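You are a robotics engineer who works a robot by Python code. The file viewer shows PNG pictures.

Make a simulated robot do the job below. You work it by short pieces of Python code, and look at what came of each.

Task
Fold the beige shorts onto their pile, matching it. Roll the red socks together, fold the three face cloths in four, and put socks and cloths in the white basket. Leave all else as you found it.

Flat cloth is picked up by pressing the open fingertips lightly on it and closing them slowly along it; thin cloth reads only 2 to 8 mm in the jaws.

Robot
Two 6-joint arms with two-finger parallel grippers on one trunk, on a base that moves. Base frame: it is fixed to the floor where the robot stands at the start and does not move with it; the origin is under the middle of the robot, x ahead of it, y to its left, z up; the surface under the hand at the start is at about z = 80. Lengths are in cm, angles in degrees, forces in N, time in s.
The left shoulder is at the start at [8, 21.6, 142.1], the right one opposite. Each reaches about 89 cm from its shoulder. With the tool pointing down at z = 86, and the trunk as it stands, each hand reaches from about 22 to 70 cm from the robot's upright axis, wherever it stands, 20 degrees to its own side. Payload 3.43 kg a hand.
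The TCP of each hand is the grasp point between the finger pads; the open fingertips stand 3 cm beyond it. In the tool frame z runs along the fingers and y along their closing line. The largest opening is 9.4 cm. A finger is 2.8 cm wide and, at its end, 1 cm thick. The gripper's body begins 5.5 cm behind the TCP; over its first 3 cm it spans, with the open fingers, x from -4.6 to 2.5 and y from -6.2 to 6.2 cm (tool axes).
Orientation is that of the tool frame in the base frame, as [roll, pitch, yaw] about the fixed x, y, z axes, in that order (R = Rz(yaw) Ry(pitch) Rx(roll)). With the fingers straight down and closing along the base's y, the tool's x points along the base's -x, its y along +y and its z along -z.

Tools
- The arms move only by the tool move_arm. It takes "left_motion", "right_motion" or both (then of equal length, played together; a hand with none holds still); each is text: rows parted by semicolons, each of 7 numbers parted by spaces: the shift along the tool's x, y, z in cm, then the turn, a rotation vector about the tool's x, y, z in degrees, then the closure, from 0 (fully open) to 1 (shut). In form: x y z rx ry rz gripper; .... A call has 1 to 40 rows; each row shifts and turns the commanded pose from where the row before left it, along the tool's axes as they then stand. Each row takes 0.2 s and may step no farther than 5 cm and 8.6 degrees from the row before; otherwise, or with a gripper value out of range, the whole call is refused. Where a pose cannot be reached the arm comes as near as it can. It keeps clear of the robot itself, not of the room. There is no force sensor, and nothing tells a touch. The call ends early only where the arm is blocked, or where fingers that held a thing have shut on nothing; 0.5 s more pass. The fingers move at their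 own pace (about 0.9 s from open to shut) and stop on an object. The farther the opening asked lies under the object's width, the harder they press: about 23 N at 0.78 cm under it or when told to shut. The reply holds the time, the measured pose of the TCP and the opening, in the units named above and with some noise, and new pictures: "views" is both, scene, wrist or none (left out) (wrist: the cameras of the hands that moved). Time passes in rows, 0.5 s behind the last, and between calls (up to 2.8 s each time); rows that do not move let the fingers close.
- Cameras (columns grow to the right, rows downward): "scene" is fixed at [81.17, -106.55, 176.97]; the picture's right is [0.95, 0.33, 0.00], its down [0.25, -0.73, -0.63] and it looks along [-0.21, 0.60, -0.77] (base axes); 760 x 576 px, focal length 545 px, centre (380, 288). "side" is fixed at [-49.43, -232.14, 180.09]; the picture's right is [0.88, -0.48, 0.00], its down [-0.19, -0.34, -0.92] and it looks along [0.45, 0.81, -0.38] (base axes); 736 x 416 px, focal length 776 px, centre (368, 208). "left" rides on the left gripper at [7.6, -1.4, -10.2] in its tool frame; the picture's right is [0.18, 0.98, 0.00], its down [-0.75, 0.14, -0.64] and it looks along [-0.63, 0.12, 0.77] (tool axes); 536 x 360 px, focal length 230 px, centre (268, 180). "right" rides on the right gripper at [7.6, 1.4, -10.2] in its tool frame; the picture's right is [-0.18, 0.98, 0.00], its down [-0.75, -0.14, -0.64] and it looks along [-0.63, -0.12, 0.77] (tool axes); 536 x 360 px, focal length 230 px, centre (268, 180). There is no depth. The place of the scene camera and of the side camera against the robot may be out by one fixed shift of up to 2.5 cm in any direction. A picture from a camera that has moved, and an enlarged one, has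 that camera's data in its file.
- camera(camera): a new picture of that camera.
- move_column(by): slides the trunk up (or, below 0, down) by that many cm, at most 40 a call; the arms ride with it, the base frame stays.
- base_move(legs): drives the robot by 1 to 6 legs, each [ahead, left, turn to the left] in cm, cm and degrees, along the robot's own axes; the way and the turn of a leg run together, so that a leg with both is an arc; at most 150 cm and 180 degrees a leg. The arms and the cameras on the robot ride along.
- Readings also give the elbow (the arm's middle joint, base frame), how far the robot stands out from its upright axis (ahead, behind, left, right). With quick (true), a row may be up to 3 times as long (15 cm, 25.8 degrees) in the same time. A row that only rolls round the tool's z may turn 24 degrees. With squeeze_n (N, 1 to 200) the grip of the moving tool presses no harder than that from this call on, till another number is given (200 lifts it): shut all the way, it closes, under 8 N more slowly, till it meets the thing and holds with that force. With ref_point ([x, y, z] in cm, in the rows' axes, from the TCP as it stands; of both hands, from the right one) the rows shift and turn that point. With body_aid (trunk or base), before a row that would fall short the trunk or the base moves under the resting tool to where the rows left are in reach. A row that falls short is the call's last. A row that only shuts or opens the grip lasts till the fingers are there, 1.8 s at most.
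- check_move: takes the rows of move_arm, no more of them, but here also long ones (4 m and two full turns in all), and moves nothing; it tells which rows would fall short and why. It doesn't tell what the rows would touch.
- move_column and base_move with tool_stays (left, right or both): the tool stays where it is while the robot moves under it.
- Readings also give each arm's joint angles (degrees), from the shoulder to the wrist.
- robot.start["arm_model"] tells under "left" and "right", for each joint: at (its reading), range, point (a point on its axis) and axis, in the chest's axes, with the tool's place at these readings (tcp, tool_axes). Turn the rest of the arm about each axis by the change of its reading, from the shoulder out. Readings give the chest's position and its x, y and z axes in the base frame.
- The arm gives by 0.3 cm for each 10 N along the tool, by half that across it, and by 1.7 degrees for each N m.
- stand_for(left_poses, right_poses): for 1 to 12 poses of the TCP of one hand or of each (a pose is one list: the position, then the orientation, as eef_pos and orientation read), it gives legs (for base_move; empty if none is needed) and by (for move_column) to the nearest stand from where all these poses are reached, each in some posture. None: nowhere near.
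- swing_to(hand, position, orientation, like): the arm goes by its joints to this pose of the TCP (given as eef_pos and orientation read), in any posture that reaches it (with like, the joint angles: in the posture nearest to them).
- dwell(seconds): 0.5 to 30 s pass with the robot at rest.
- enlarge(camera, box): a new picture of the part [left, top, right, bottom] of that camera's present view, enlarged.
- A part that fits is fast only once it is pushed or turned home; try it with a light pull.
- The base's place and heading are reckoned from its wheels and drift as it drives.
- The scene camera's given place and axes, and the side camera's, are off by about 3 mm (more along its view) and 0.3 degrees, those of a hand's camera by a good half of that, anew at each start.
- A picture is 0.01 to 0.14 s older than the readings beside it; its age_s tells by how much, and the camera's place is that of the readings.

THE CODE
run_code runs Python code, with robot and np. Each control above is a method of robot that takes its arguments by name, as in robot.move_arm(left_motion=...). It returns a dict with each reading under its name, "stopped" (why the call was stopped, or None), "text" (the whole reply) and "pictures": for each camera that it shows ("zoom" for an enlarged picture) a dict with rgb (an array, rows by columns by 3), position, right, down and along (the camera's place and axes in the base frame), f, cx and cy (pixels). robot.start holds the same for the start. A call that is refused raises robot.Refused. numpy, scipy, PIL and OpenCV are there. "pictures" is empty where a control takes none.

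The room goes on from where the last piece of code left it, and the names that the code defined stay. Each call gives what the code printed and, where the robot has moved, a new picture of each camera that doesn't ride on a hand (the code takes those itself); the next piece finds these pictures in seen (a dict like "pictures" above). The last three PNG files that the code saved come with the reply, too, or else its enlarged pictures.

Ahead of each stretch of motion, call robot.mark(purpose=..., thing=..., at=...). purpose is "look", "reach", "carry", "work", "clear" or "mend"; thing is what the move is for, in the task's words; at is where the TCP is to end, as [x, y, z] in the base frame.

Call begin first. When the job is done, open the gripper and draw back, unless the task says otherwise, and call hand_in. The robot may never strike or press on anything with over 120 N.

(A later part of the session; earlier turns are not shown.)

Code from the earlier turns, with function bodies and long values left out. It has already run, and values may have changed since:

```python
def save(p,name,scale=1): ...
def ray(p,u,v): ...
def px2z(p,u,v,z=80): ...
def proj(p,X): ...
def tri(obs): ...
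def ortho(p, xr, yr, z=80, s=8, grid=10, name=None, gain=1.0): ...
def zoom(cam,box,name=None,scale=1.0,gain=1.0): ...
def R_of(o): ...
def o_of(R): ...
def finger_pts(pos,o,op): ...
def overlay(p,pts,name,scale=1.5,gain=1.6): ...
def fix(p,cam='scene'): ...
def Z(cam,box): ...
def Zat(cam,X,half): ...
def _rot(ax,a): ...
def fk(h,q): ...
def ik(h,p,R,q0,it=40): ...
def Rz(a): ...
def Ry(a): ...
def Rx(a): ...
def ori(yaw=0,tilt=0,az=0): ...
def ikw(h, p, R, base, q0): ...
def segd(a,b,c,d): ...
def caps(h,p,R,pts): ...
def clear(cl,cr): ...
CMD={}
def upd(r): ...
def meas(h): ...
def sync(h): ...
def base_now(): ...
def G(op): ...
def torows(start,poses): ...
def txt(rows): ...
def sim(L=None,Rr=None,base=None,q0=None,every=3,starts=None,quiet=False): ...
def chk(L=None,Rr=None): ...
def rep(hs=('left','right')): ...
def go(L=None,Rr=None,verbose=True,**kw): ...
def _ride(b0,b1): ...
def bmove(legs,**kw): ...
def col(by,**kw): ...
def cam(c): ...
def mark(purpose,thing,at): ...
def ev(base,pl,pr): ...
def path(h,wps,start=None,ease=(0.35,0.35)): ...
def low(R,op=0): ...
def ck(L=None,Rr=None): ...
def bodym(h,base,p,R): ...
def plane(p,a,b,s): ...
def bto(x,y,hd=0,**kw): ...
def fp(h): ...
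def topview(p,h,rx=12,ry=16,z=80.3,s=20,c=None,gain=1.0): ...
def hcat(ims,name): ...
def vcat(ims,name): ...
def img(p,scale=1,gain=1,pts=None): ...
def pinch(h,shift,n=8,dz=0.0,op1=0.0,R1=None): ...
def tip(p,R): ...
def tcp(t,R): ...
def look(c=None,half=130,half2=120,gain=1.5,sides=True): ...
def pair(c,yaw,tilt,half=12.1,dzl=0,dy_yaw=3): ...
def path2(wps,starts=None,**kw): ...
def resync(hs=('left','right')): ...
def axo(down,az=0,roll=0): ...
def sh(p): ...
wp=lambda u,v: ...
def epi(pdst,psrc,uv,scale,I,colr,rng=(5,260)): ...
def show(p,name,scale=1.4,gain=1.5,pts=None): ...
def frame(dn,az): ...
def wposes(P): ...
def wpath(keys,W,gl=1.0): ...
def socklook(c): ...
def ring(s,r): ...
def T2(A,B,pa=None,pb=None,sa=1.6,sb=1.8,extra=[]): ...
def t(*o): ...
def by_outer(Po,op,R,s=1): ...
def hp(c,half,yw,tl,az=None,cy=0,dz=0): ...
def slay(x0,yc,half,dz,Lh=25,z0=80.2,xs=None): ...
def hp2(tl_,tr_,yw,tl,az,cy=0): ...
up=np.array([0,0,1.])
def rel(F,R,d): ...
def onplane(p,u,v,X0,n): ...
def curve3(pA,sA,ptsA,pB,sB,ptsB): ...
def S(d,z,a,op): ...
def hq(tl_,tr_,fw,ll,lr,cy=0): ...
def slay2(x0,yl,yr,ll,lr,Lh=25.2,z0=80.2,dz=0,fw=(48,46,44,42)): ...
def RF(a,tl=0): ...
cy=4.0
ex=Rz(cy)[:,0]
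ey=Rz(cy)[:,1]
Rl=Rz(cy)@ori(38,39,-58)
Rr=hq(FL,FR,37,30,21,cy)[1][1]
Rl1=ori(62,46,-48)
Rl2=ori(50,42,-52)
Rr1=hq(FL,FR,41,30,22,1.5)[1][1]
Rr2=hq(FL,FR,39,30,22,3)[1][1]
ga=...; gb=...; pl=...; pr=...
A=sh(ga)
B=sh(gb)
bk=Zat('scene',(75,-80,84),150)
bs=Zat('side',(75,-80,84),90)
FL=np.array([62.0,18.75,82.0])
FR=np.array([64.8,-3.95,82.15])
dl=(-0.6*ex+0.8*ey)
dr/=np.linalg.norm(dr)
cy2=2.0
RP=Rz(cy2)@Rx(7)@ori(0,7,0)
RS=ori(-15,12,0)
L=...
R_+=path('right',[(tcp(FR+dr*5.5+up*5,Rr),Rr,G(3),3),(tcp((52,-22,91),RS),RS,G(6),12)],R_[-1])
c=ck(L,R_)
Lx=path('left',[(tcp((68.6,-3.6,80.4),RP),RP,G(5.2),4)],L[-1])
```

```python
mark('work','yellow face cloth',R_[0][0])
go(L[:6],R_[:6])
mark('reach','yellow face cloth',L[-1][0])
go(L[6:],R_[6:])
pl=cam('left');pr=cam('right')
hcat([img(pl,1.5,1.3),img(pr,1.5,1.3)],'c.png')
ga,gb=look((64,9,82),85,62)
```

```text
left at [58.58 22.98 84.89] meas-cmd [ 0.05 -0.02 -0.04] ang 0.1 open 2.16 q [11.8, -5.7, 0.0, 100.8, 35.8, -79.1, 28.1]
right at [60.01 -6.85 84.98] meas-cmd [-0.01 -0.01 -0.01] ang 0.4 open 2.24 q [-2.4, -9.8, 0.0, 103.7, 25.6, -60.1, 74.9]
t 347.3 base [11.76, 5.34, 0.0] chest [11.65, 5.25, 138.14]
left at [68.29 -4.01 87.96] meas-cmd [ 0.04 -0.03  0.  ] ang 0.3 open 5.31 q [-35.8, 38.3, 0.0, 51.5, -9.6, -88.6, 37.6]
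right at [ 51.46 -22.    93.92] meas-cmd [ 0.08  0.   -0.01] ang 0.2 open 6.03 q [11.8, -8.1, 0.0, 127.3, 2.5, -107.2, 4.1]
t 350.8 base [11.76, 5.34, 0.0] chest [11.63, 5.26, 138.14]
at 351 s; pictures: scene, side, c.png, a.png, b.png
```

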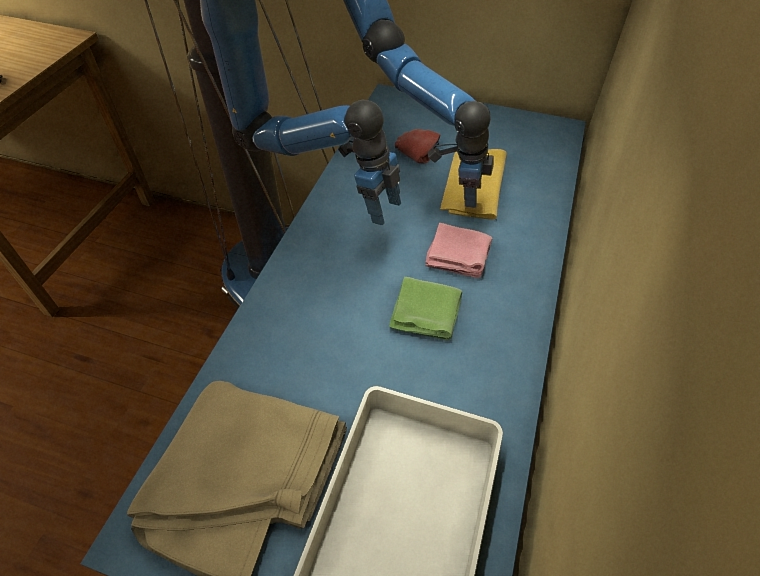

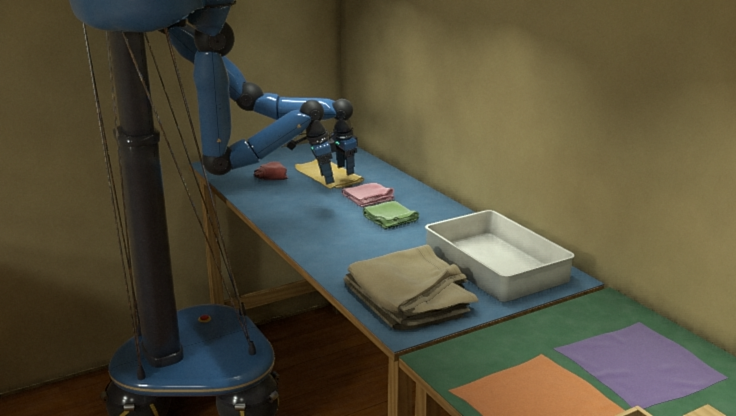

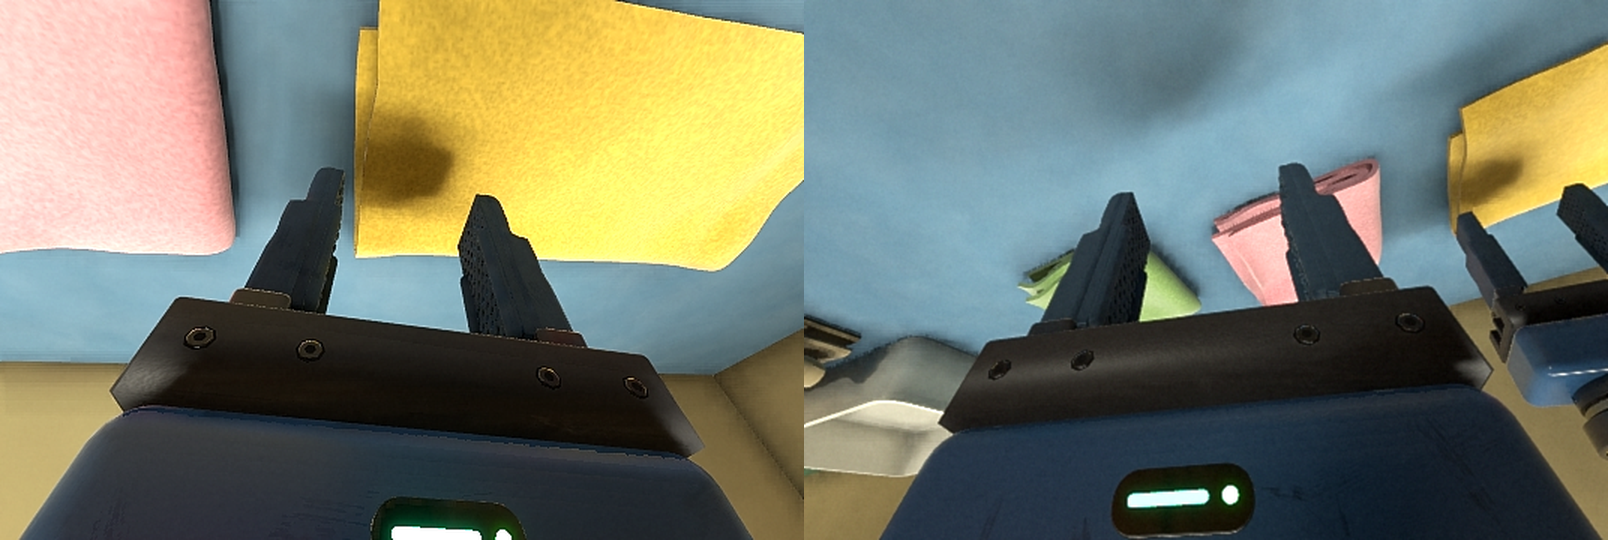

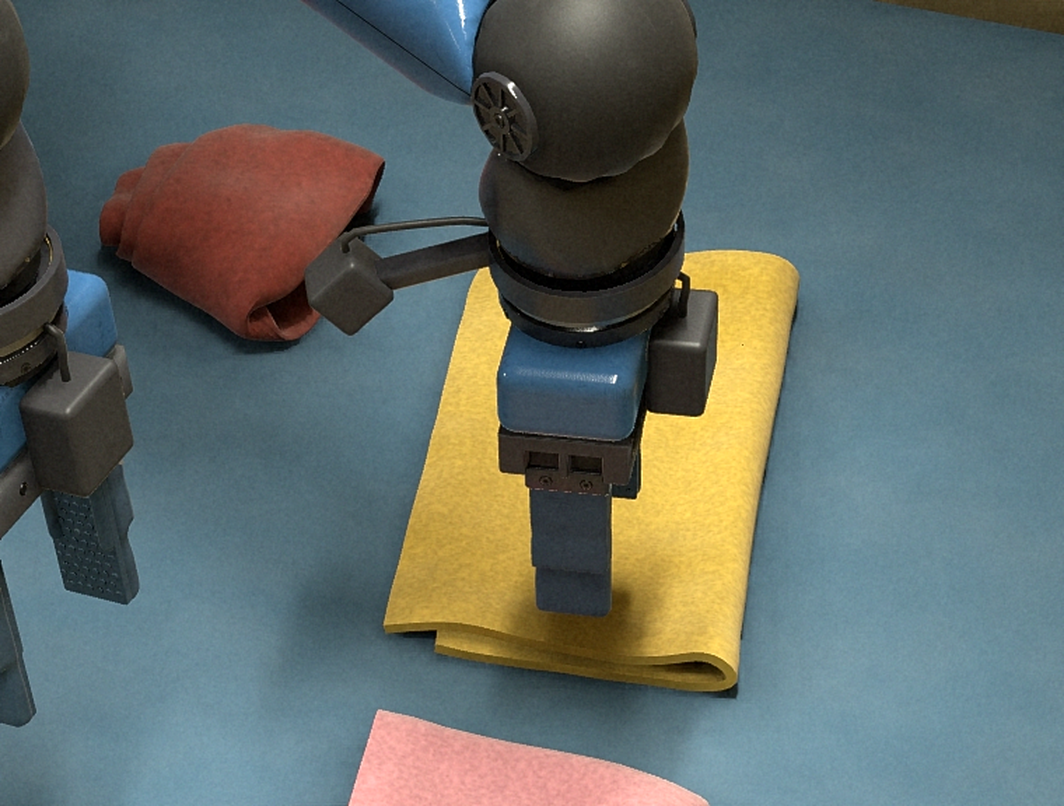

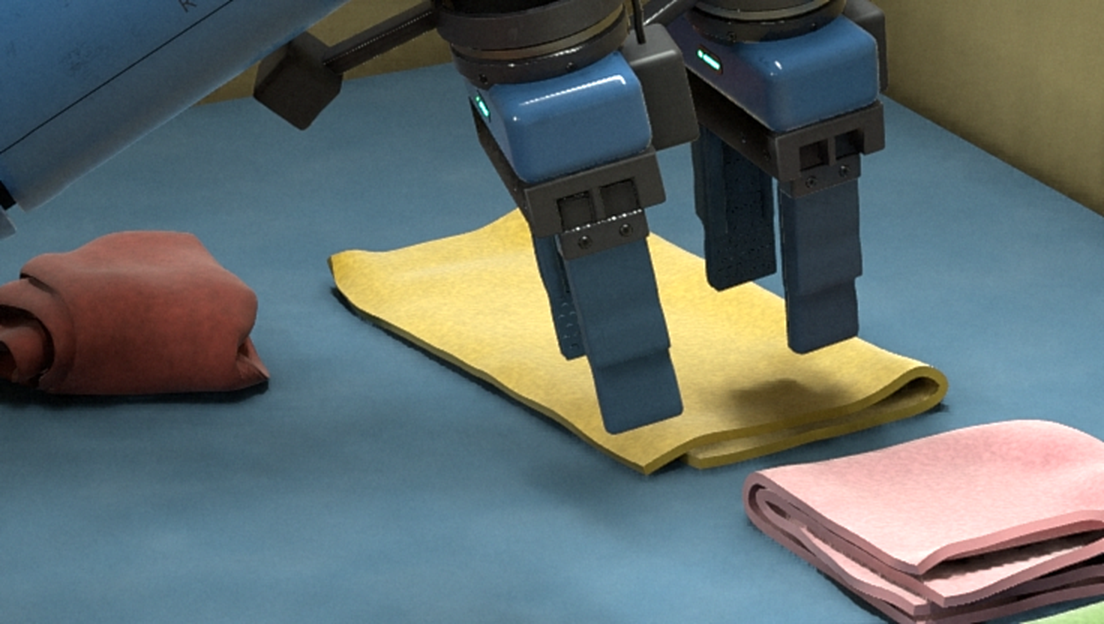

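```python
A=sh(ga);B=sh(gb)
print('topR',t((A,1.4,384,626),(B,1.5,646,468)))
print('botR',t((A,1.4,435,646),(B,1.5,697,460)),px2z(pl,360/1.5,28/1.5,80.5))
print('topL',px2z(B,330/1.5,257/1.5,81.8),px2z(B,330/1.5,257/1.5,81.3))
print('near edge scene',[np.round(px2z(A,u/1.4,v/1.4,80.9),2) for u,v in ((384,626),(420,470),(455,325),(470,285))])
print('near edge left cam',[np.round(px2z(pl,u/1.5,v/1.5,80.9),2) for u,v in ((620,0),(720,15),(803,35))])
print('near edge right cam',[np.round(px2z(pr,(u-804)/1.5,v/1.5,80.9),2) for u,v in ((1461,109),(1540,72),(1605,45))])
print('fold',[np.round(px2z(A,u/1.4,v/1.4,81.2),2) for u,v in ((739,675),(768,450),(799,280))])
print('right end',[np.round(px2z(pl,u/1.5,v/1.5,z),2) for u,v,z in ((357,90,80.5),(355,150,80.5),(370,140,81),(357,255,81.5))])
zs=Zat('side',(62,12,81),62);show(zs,'a.png',1.8,1.6)
```

```text
topR (array([60.9 , -5.39, 80.38]), array([0.08, 0.08]))
botR (array([63.09, -5.66, 80.32]), array([0.19, 0.19])) [63.17904967 -6.08950258 80.5       ]
topL [58.59315811 20.03435485 81.8       ] [59.15539709 21.34647101 81.3       ]
near edge scene [array([61.05, -6.05, 80.9 ]), array([59.97,  3.86, 80.9 ]), array([58.95, 13.91, 80.9 ]), array([58.87, 16.92, 80.9 ])]
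near edge left cam [array([60.15,  3.77, 80.9 ]), array([59.69,  8.41, 80.9 ]), array([59.49, 12.97, 80.9 ])]
near edge right cam [array([60.84, -5.87, 80.9 ]), array([60.51, -1.38, 80.9 ]), array([60.52,  2.  , 80.9 ])]
fold [array([75.31, -4.52, 81.2 ]), array([73.74,  9.61, 81.2 ]), array([72.79, 21.68, 81.2 ])]
right end [array([65.53, -5.91, 80.5 ]), array([68.43, -5.65, 80.5 ]), array([67.52, -5.04, 81.  ]), array([74.96, -4.74, 81.5 ])]
at 351 s; pictures: a.png
```

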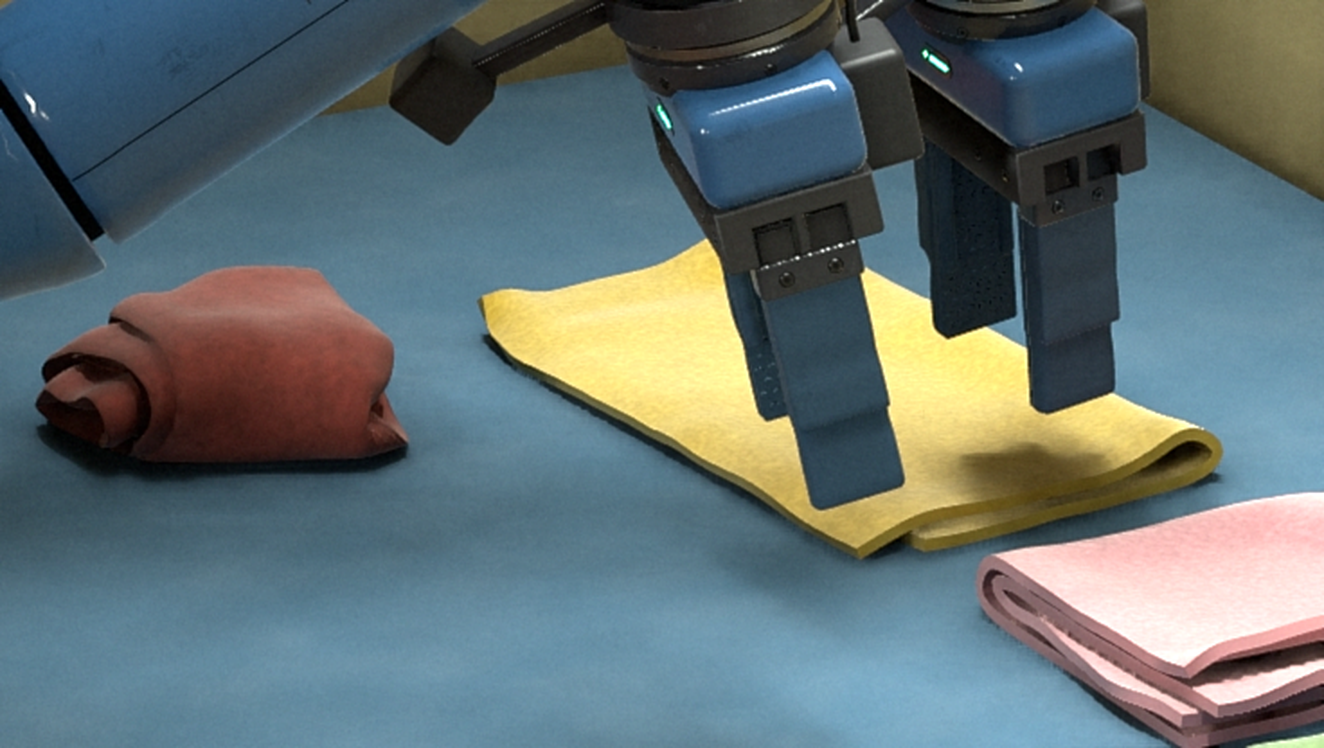

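```python
cy2=4.6;ey=Rz(cy2)[:,1];ex=Rz(cy2)[:,0]
RP=Rz(cy2)@Rx(7)@ori(0,5,0)
L=path('left',[(tcp((68.2,-3.75,80.42),RP),RP,G(5.2),4)])
c=ck(L,None);print(c)
if 'every row' in c:
    mark('reach','yellow face cloth',L[-1][0])
    go(L,None)
    pl0=cam('left')
    mark('work','yellow face cloth',L[-1][0]+2.0*ey)
    go(pinch('left',2.0*ey,8,dz=0.05),None)
    pl=cam('left');hcat([img(pl0,1.5,1.1),img(pl,1.5,1.1)],'c.png')
    ga,gb=look((66,7,82),75,62)
```

```text
every row is in reach
left at [68.05 -4.13 83.5 ] meas-cmd [0.08 0.   0.11] ang 0.0 open 5.26 q [-35.7, 43.3, 0.0, 34.0, -8.8, -78.2, 41.8]
t 352.1 base [11.76, 5.34, 0.0] chest [11.56, 5.31, 138.14]
left at [67.89 -2.31 83.69] meas-cmd [ 0.08 -0.17  0.25] ang 0.2 open 0.78 q [-34.2, 38.7, 0.0, 43.1, -8.6, -82.1, 39.7]
t 354.6 base [11.77, 5.34, 0.0] chest [11.58, 5.23, 138.14]
at 355 s; pictures: scene, side, c.png, a.png, b.png
```

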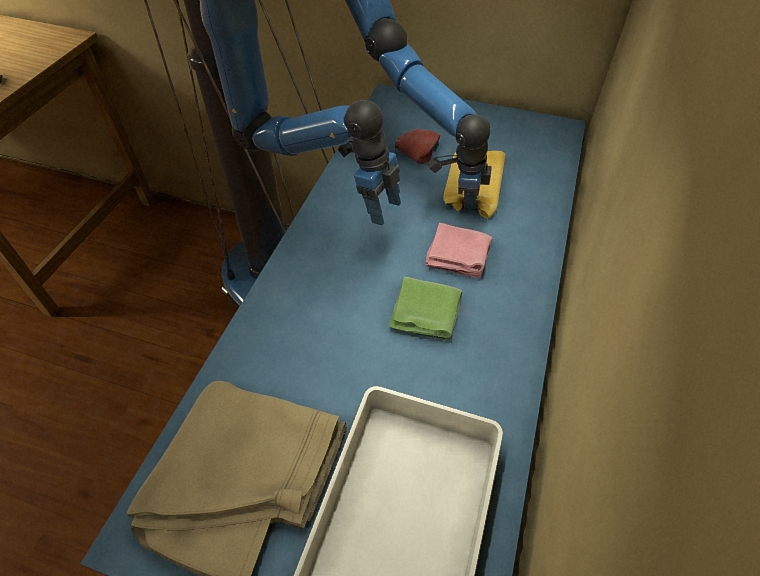

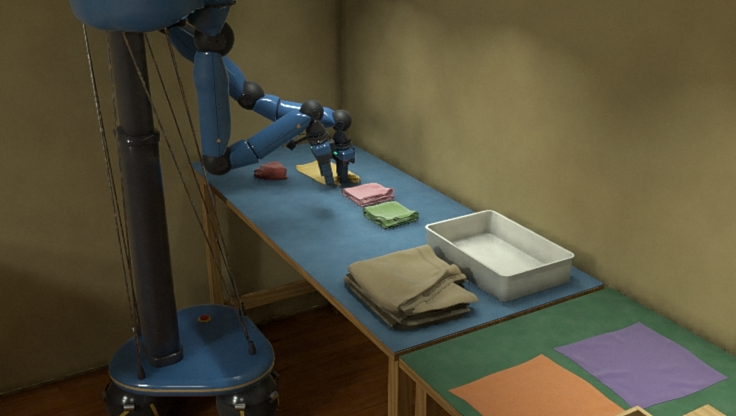

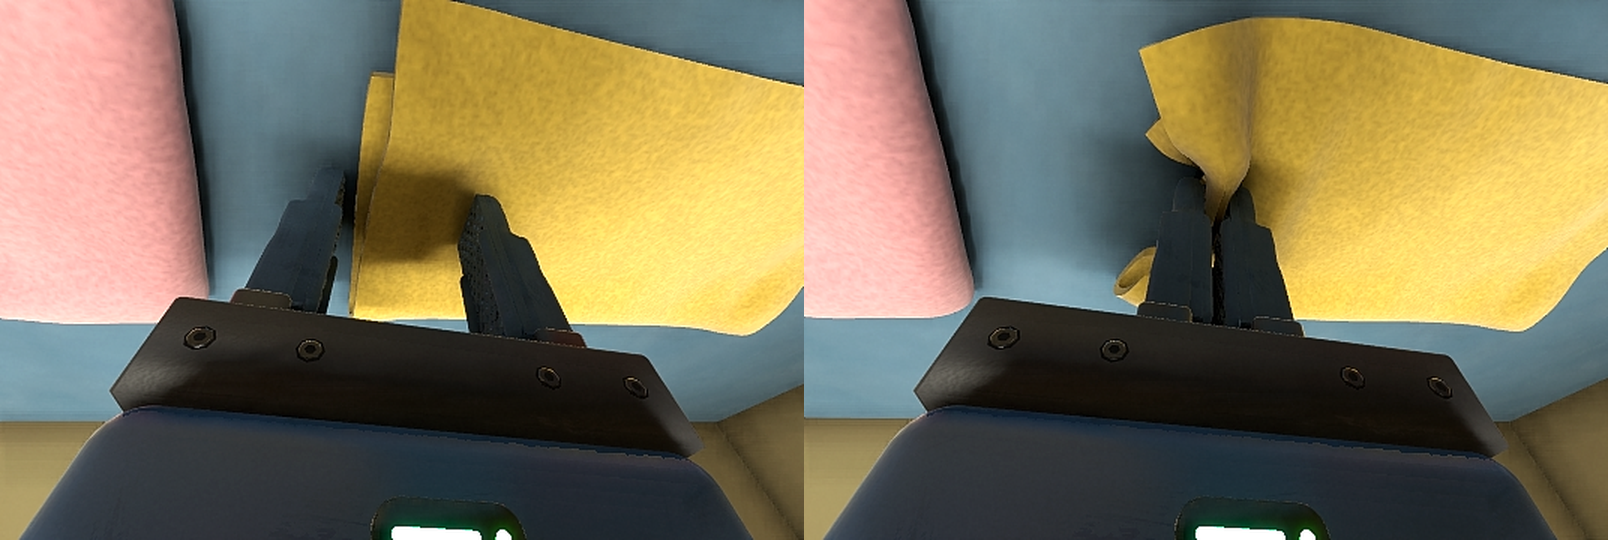

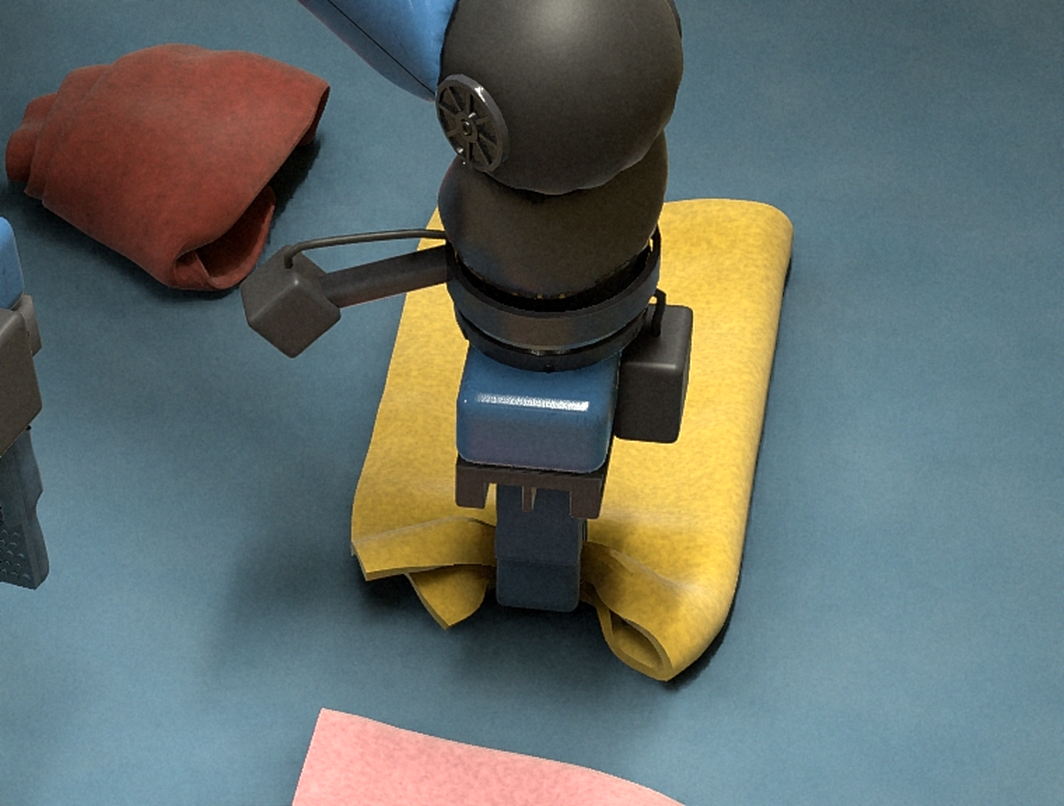

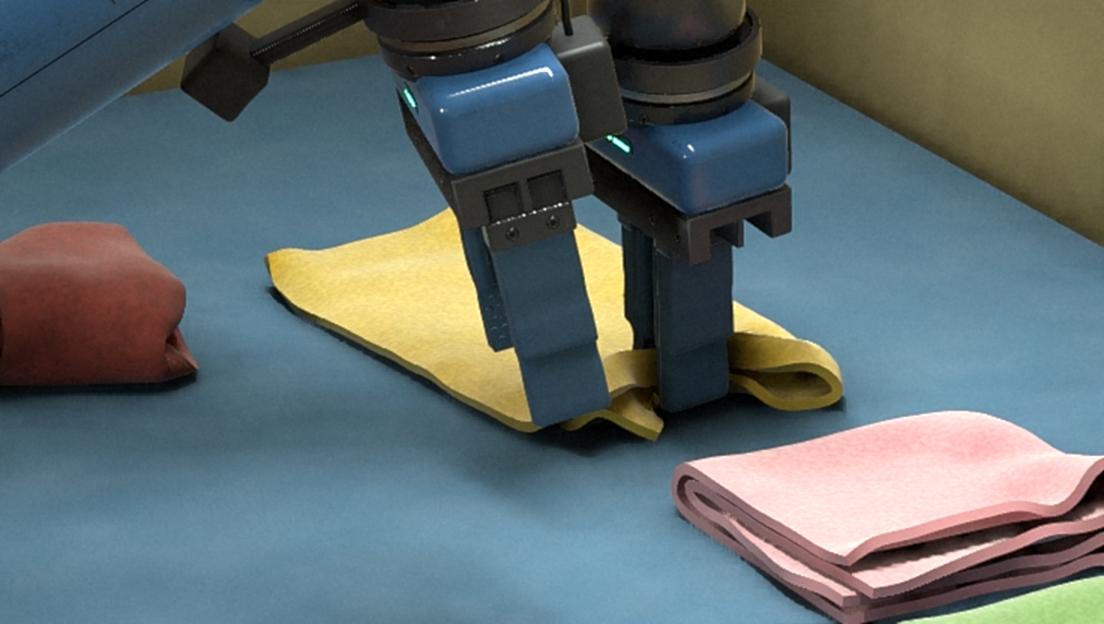

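```python
B=sh(gb);A=sh(ga)
print(px2z(B,265/1.5,257/1.5,81.5),px2z(A,792/1.4,225/1.4,81.5),px2z(pl,(1525-804)/1.5,331/1.5,81.8))
t0=tip(*CMD['left'][:2]);print(t0)
def RF(a,tl=0): return Rz(cy2)@Rx(-a)@ori(0,tl,0)
L=path('left',[(tcp(t0+1.2*ey+up*4,RF(-3,4)),RF(-3,4),1,3),(tcp(t0+5*ey+up*8.3,RF(8,3)),RF(8,3),1,3),(tcp(t0+10*ey+up*9.3,RF(20,2)),RF(20,2),1,3),(tcp(t0+14.3*ey+up*7.3,RF(31)),RF(31),1,3),(tcp(t0+18.4*ey+up*2.9,RF(44)),RF(44),1,5)])
c=ck(L,None);print(c);sim(L,None,every=4)
if 'every row' in c:
    mark('work','yellow face cloth',L[-1][0])
    go(L,None)
    pl=cam('left');show(pl,'c.png',2,1.0)
    ga,gb=look((63,14,83),70,62)
```

```text
[58.70471951 19.66518948 81.5       ] [72.58294207 20.89936436 81.5       ] [72.82728846 22.34828416 81.8       ]
[68.03960215 -1.75644224 80.47      ]
every row is in reach
 0 |l p[68, -2, 84] q[-33, 37, 48, -7, -84, 38] ez111 dq4 clr11
 4 |l p[68, 2, 91] q[-27, 28, 74, 2, -97, 32] ez108 dq7 clr15
 8 |l p[67, 9, 93] q[-13, 20, 88, 19, -99, 22] ez106 dq4 clr25
12 |l p[67, 15, 89] q[0, 17, 82, 34, -95, 10] ez105 dq3 clr30
16 |l p[66, 19, 86] q[7, 18, 71, 44, -91, -3] ez105 dq3 clr30
left rows 17 max step 2.3 cm 4.0 deg; worst ik 0.00, min clearance 11.4
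left at [66.53 18.71 85.49] meas-cmd [ 0.13  0.05 -0.04] ang 0.0 open 0.76 q [7.5, 17.7, 0.0, 70.9, 43.9, -91.1, -3.1]
t 358.4 base [11.77, 5.34, 0.0] chest [11.64, 5.26, 138.14]
at 358 s; pictures: scene, side, c.png, a.png, b.png
```

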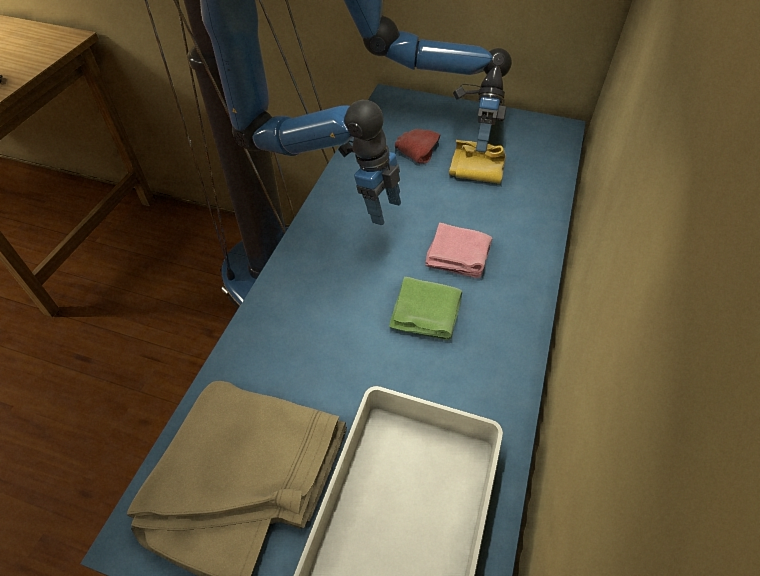

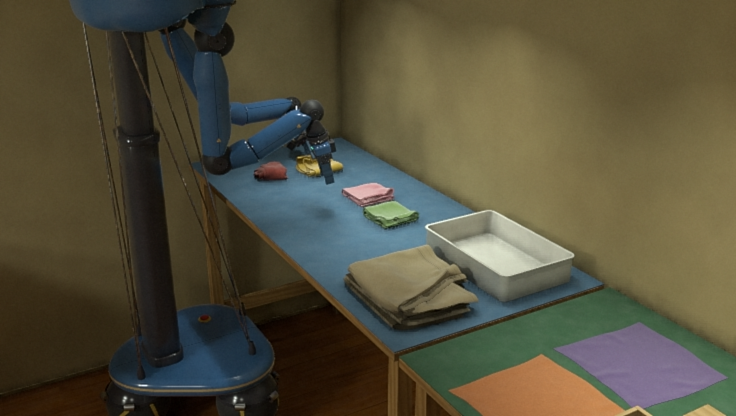

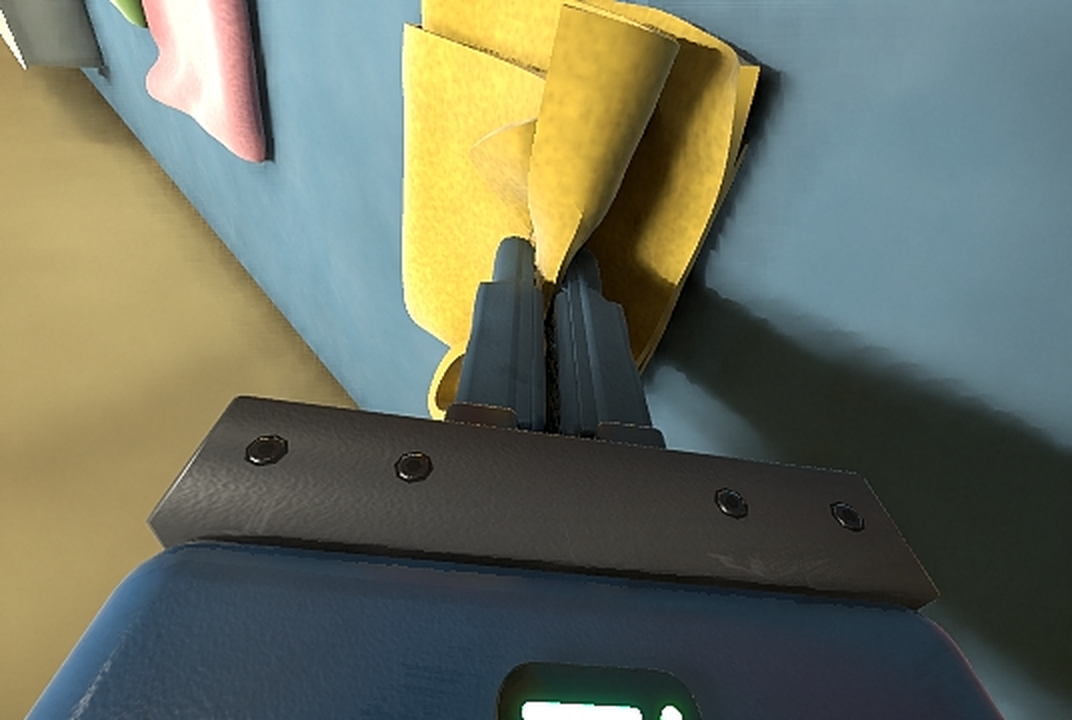

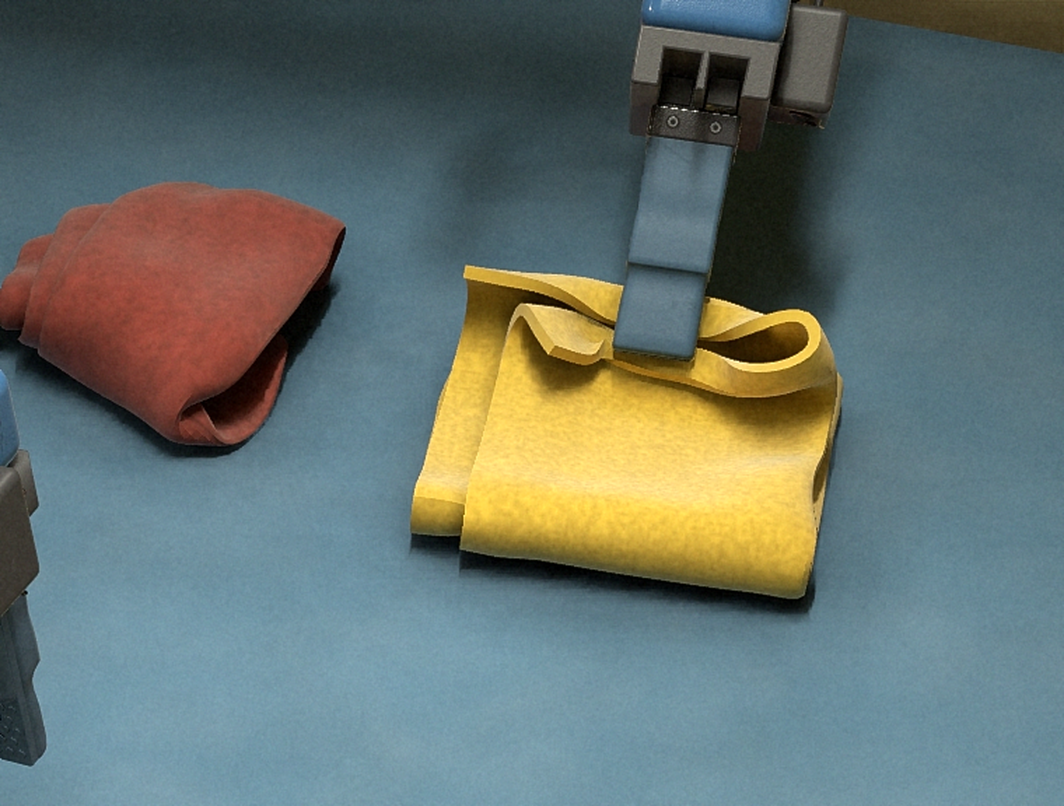

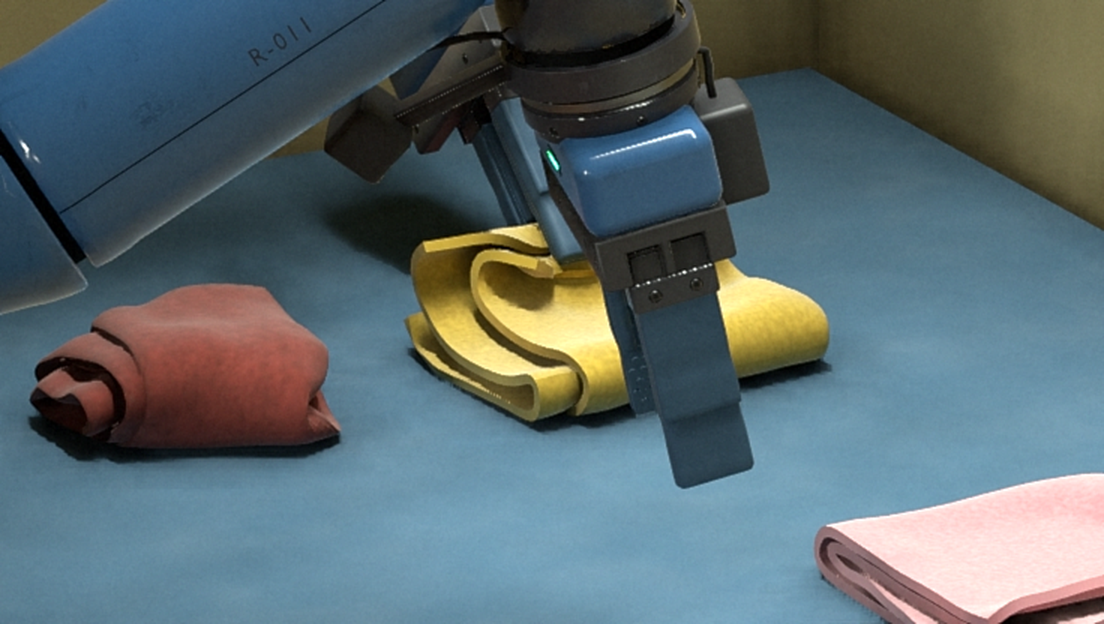

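```python
B=sh(gb);A=sh(ga)
print('fold near',t((A,1.4,462,545),(B,1.5,580,412)), 'fold far',t((A,1.4,806,594),(B,1.5,826,352)))
print('inner corner',t((A,1.4,465,276),(B,1.5,427,250),(pl,2,565,5)))
print('outer corner',t((A,1.4,550,355),(B,1.5,520,268),(pl,2,470,148)))
print('low corner',px2z(pl,759/2,68/2,81),px2z(B,404/1.5,321/1.5,81.3))
print(tip(*meas('left')[:2]))
X0=(60.0,7,80.5)
inner=[(405,325),(420,352),(470,390),(530,420),(540,400),(532,378),(490,372),(450,345),(420,305),(411,268),(424,243)]
P=np.array([onplane(B,u/1.5,v/1.5,X0,ex) for u,v in inner]);print(np.round(P,1),np.cumsum(np.linalg.norm(np.diff(P,axis=0),axis=1)))
```

```text
fold near (array([61.49,  8.5 , 80.37]), array([0.09, 0.09])) fold far (array([73.59,  9.86, 80.42]), array([0.15, 0.15]))
inner corner (array([58.95, 17.08, 85.36]), array([0.08, 0.33, 0.33]))
outer corner (array([62.54, 14.7 , 84.77]), array([0.39, 0.75, 0.58]))
low corner [59.40656968 19.42001656 81.        ] [58.7095726  20.05600354 81.3       ]
[66.69713256 16.63273763 83.3319806 ]
[[58.9 20.5 81. ]
 [59.  19.2 80.1]
 [59.4 14.9 79.7]
 [59.8  9.8 80. ]
 [59.8  8.9 81.1]
 [59.8  9.6 81.9]
 [59.5 13.1 81.1]
 [59.2 16.5 81.2]
 [59.  19.  82.3]
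 [59.  19.7 83.7]
 [59.1 18.5 85.2]] [ 1.50914291  5.83371073 10.92613035 12.38546335 13.37409567 17.04053222
 20.45473665 23.18797555 24.78703849 26.70375196]
at 358 s; pictures: none, as the robot has not moved
```

```python
t1=t0+18.4*ey;t1[2]=0
def S(d,z,a,op): return (tcp(t1+d*ey+up*z,RF(a)),RF(a),G(op))
L=[S(-.2,83.1,44,0),S(-.4,83.0,44,1.3),S(-.5,83.15,44,2.2),S(-.6,83.35,44,3.0)]
mark('clear','yellow face cloth',tcp(t1+7*ey+up*84,RF(32)))
go(L,None)
pl=cam('left');show(pl,'c.png',2,1.0)
ga,gb=look((63,14,83),70,62)
```

```text
left at [66.61 18.05 85.5 ] meas-cmd [ 0.17 -0.01 -0.01] ang 0.1 open 2.95 q [6.7, 17.7, 0.0, 70.9, 44.0, -90.5, -2.7]
t 359.5 base [11.77, 5.34, 0.0] chest [11.64, 5.24, 138.14]
at 360 s; pictures: scene, side, c.png, a.png, b.png
```

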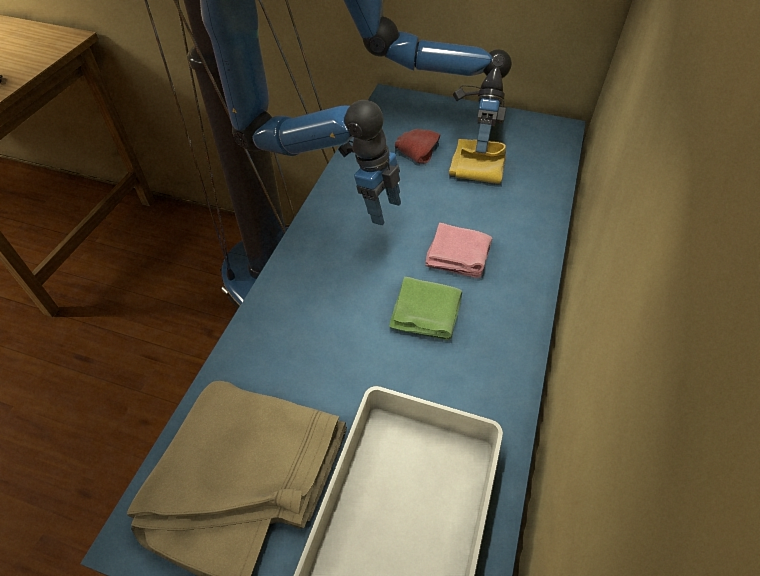

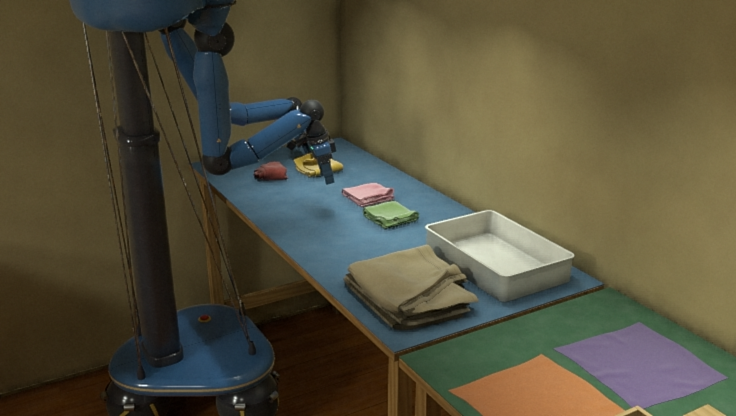

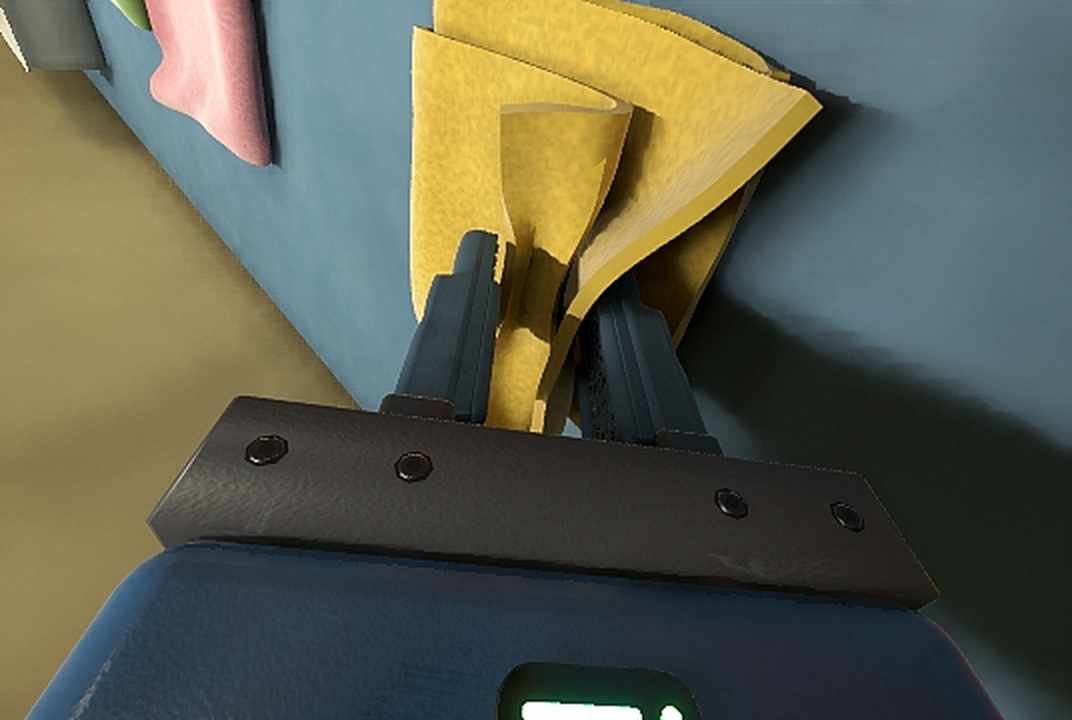

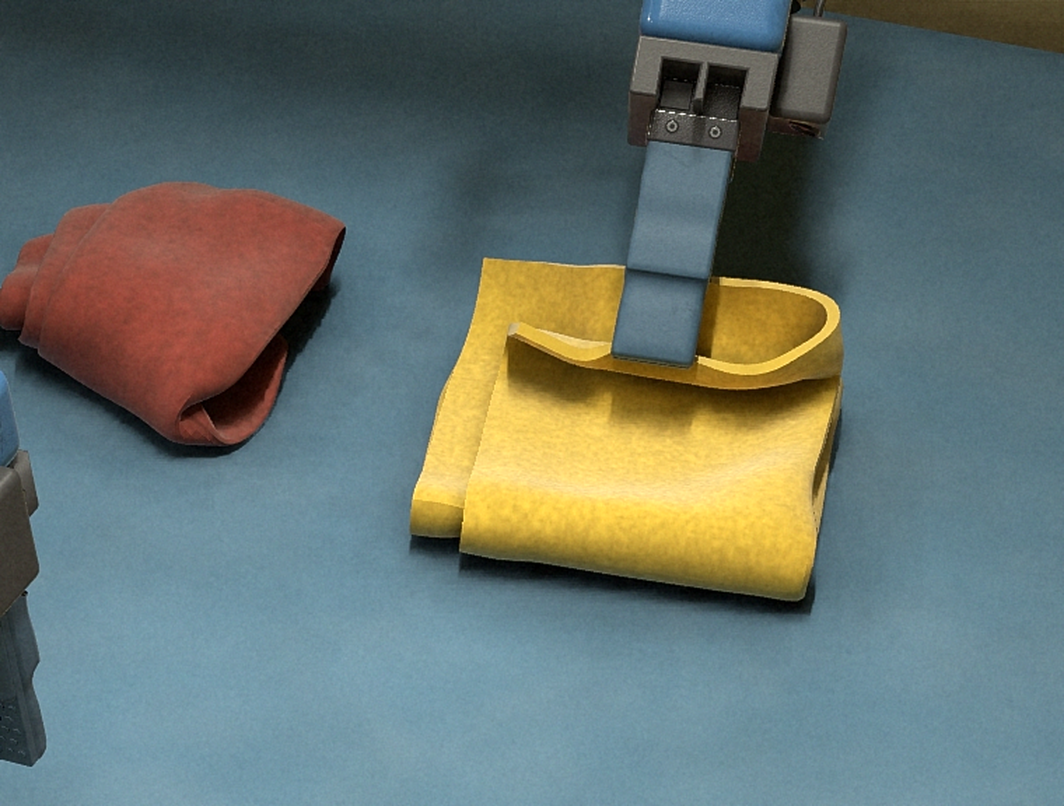

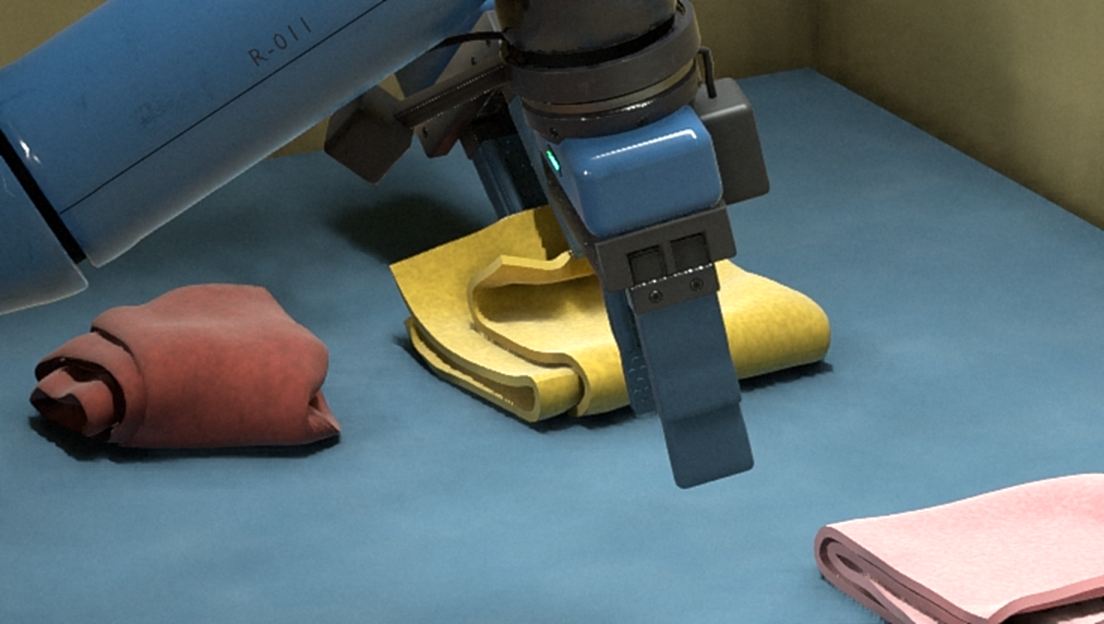

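```python
def SL(y,z,a,op):
    R=RF(a);P=np.array([t1[0],t1[1],z])+(y-t1[1])*ey
    return by_outer(P,op,R,-1)
print(np.round(RF(44)[:,1],2),SL(17.1,82.3,44,3)[0],CMD['left'][0])
L=[SL(17.2,82.3,40,4.2),SL(17.6,82.2,33,5.4),SL(18.2,82.0,25,5.6),SL(18.7,81.85,18,5.6),SL(19.5,81.75,14,5.6),SL(21,81.7,13,5.6),SL(23,81.6,13,5.6),SL(25,81.5,13,5.6),SL(27,81.4,13,5.6),SL(28.8,81.6,14,5.6),SL(30,83.5,15,5.6),SL(30,86.5,16,5.6),SL(29.5,88.5,16,5.6)]
c=ck(L,None);print(c);sim(L,None,every=4)
if 'every row' in c:
    mark('work','yellow face cloth',L[-1][0])
    go(L,None)
    pl=cam('left');show(pl,'c.png',2,1.0)
    ga,gb=look((60,14,83),70,62)
```

```text
[-0.06  0.72 -0.69] [66.44198534 18.10006713 85.50000696] [66.44492874 18.06348417 85.5080194 ]
every row is in reach
 0 |l p[66, 18, 86] q[5, 17, 74, 40, -91, 1] ez105 dq4 clr30
 4 |l p[66, 18, 85] q[-5, 18, 79, 14, -95, 11] ez105 dq4 clr30
 8 |l p[66, 25, 85] q[3, 17, 80, 13, -97, 3] ez105 dq2 clr30
12 |l p[66, 28, 92] q[8, 18, 91, 17, -109, 2] ez105 dq3 clr30
left rows 13 max step 3.0 cm 8.0 deg; worst ik 0.00, min clearance 29.9
left at [65.79 27.57 92.21] meas-cmd [ 0.11 -0.03  0.05] ang 0.1 open 5.56 q [7.8, 18.4, 0.0, 90.9, 16.8, -109.4, 2.3]
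t 362.7 base [11.77, 5.33, 0.0] chest [11.65, 5.23, 138.13]
at 363 s; pictures: scene, side, c.png, a.png, b.png
```

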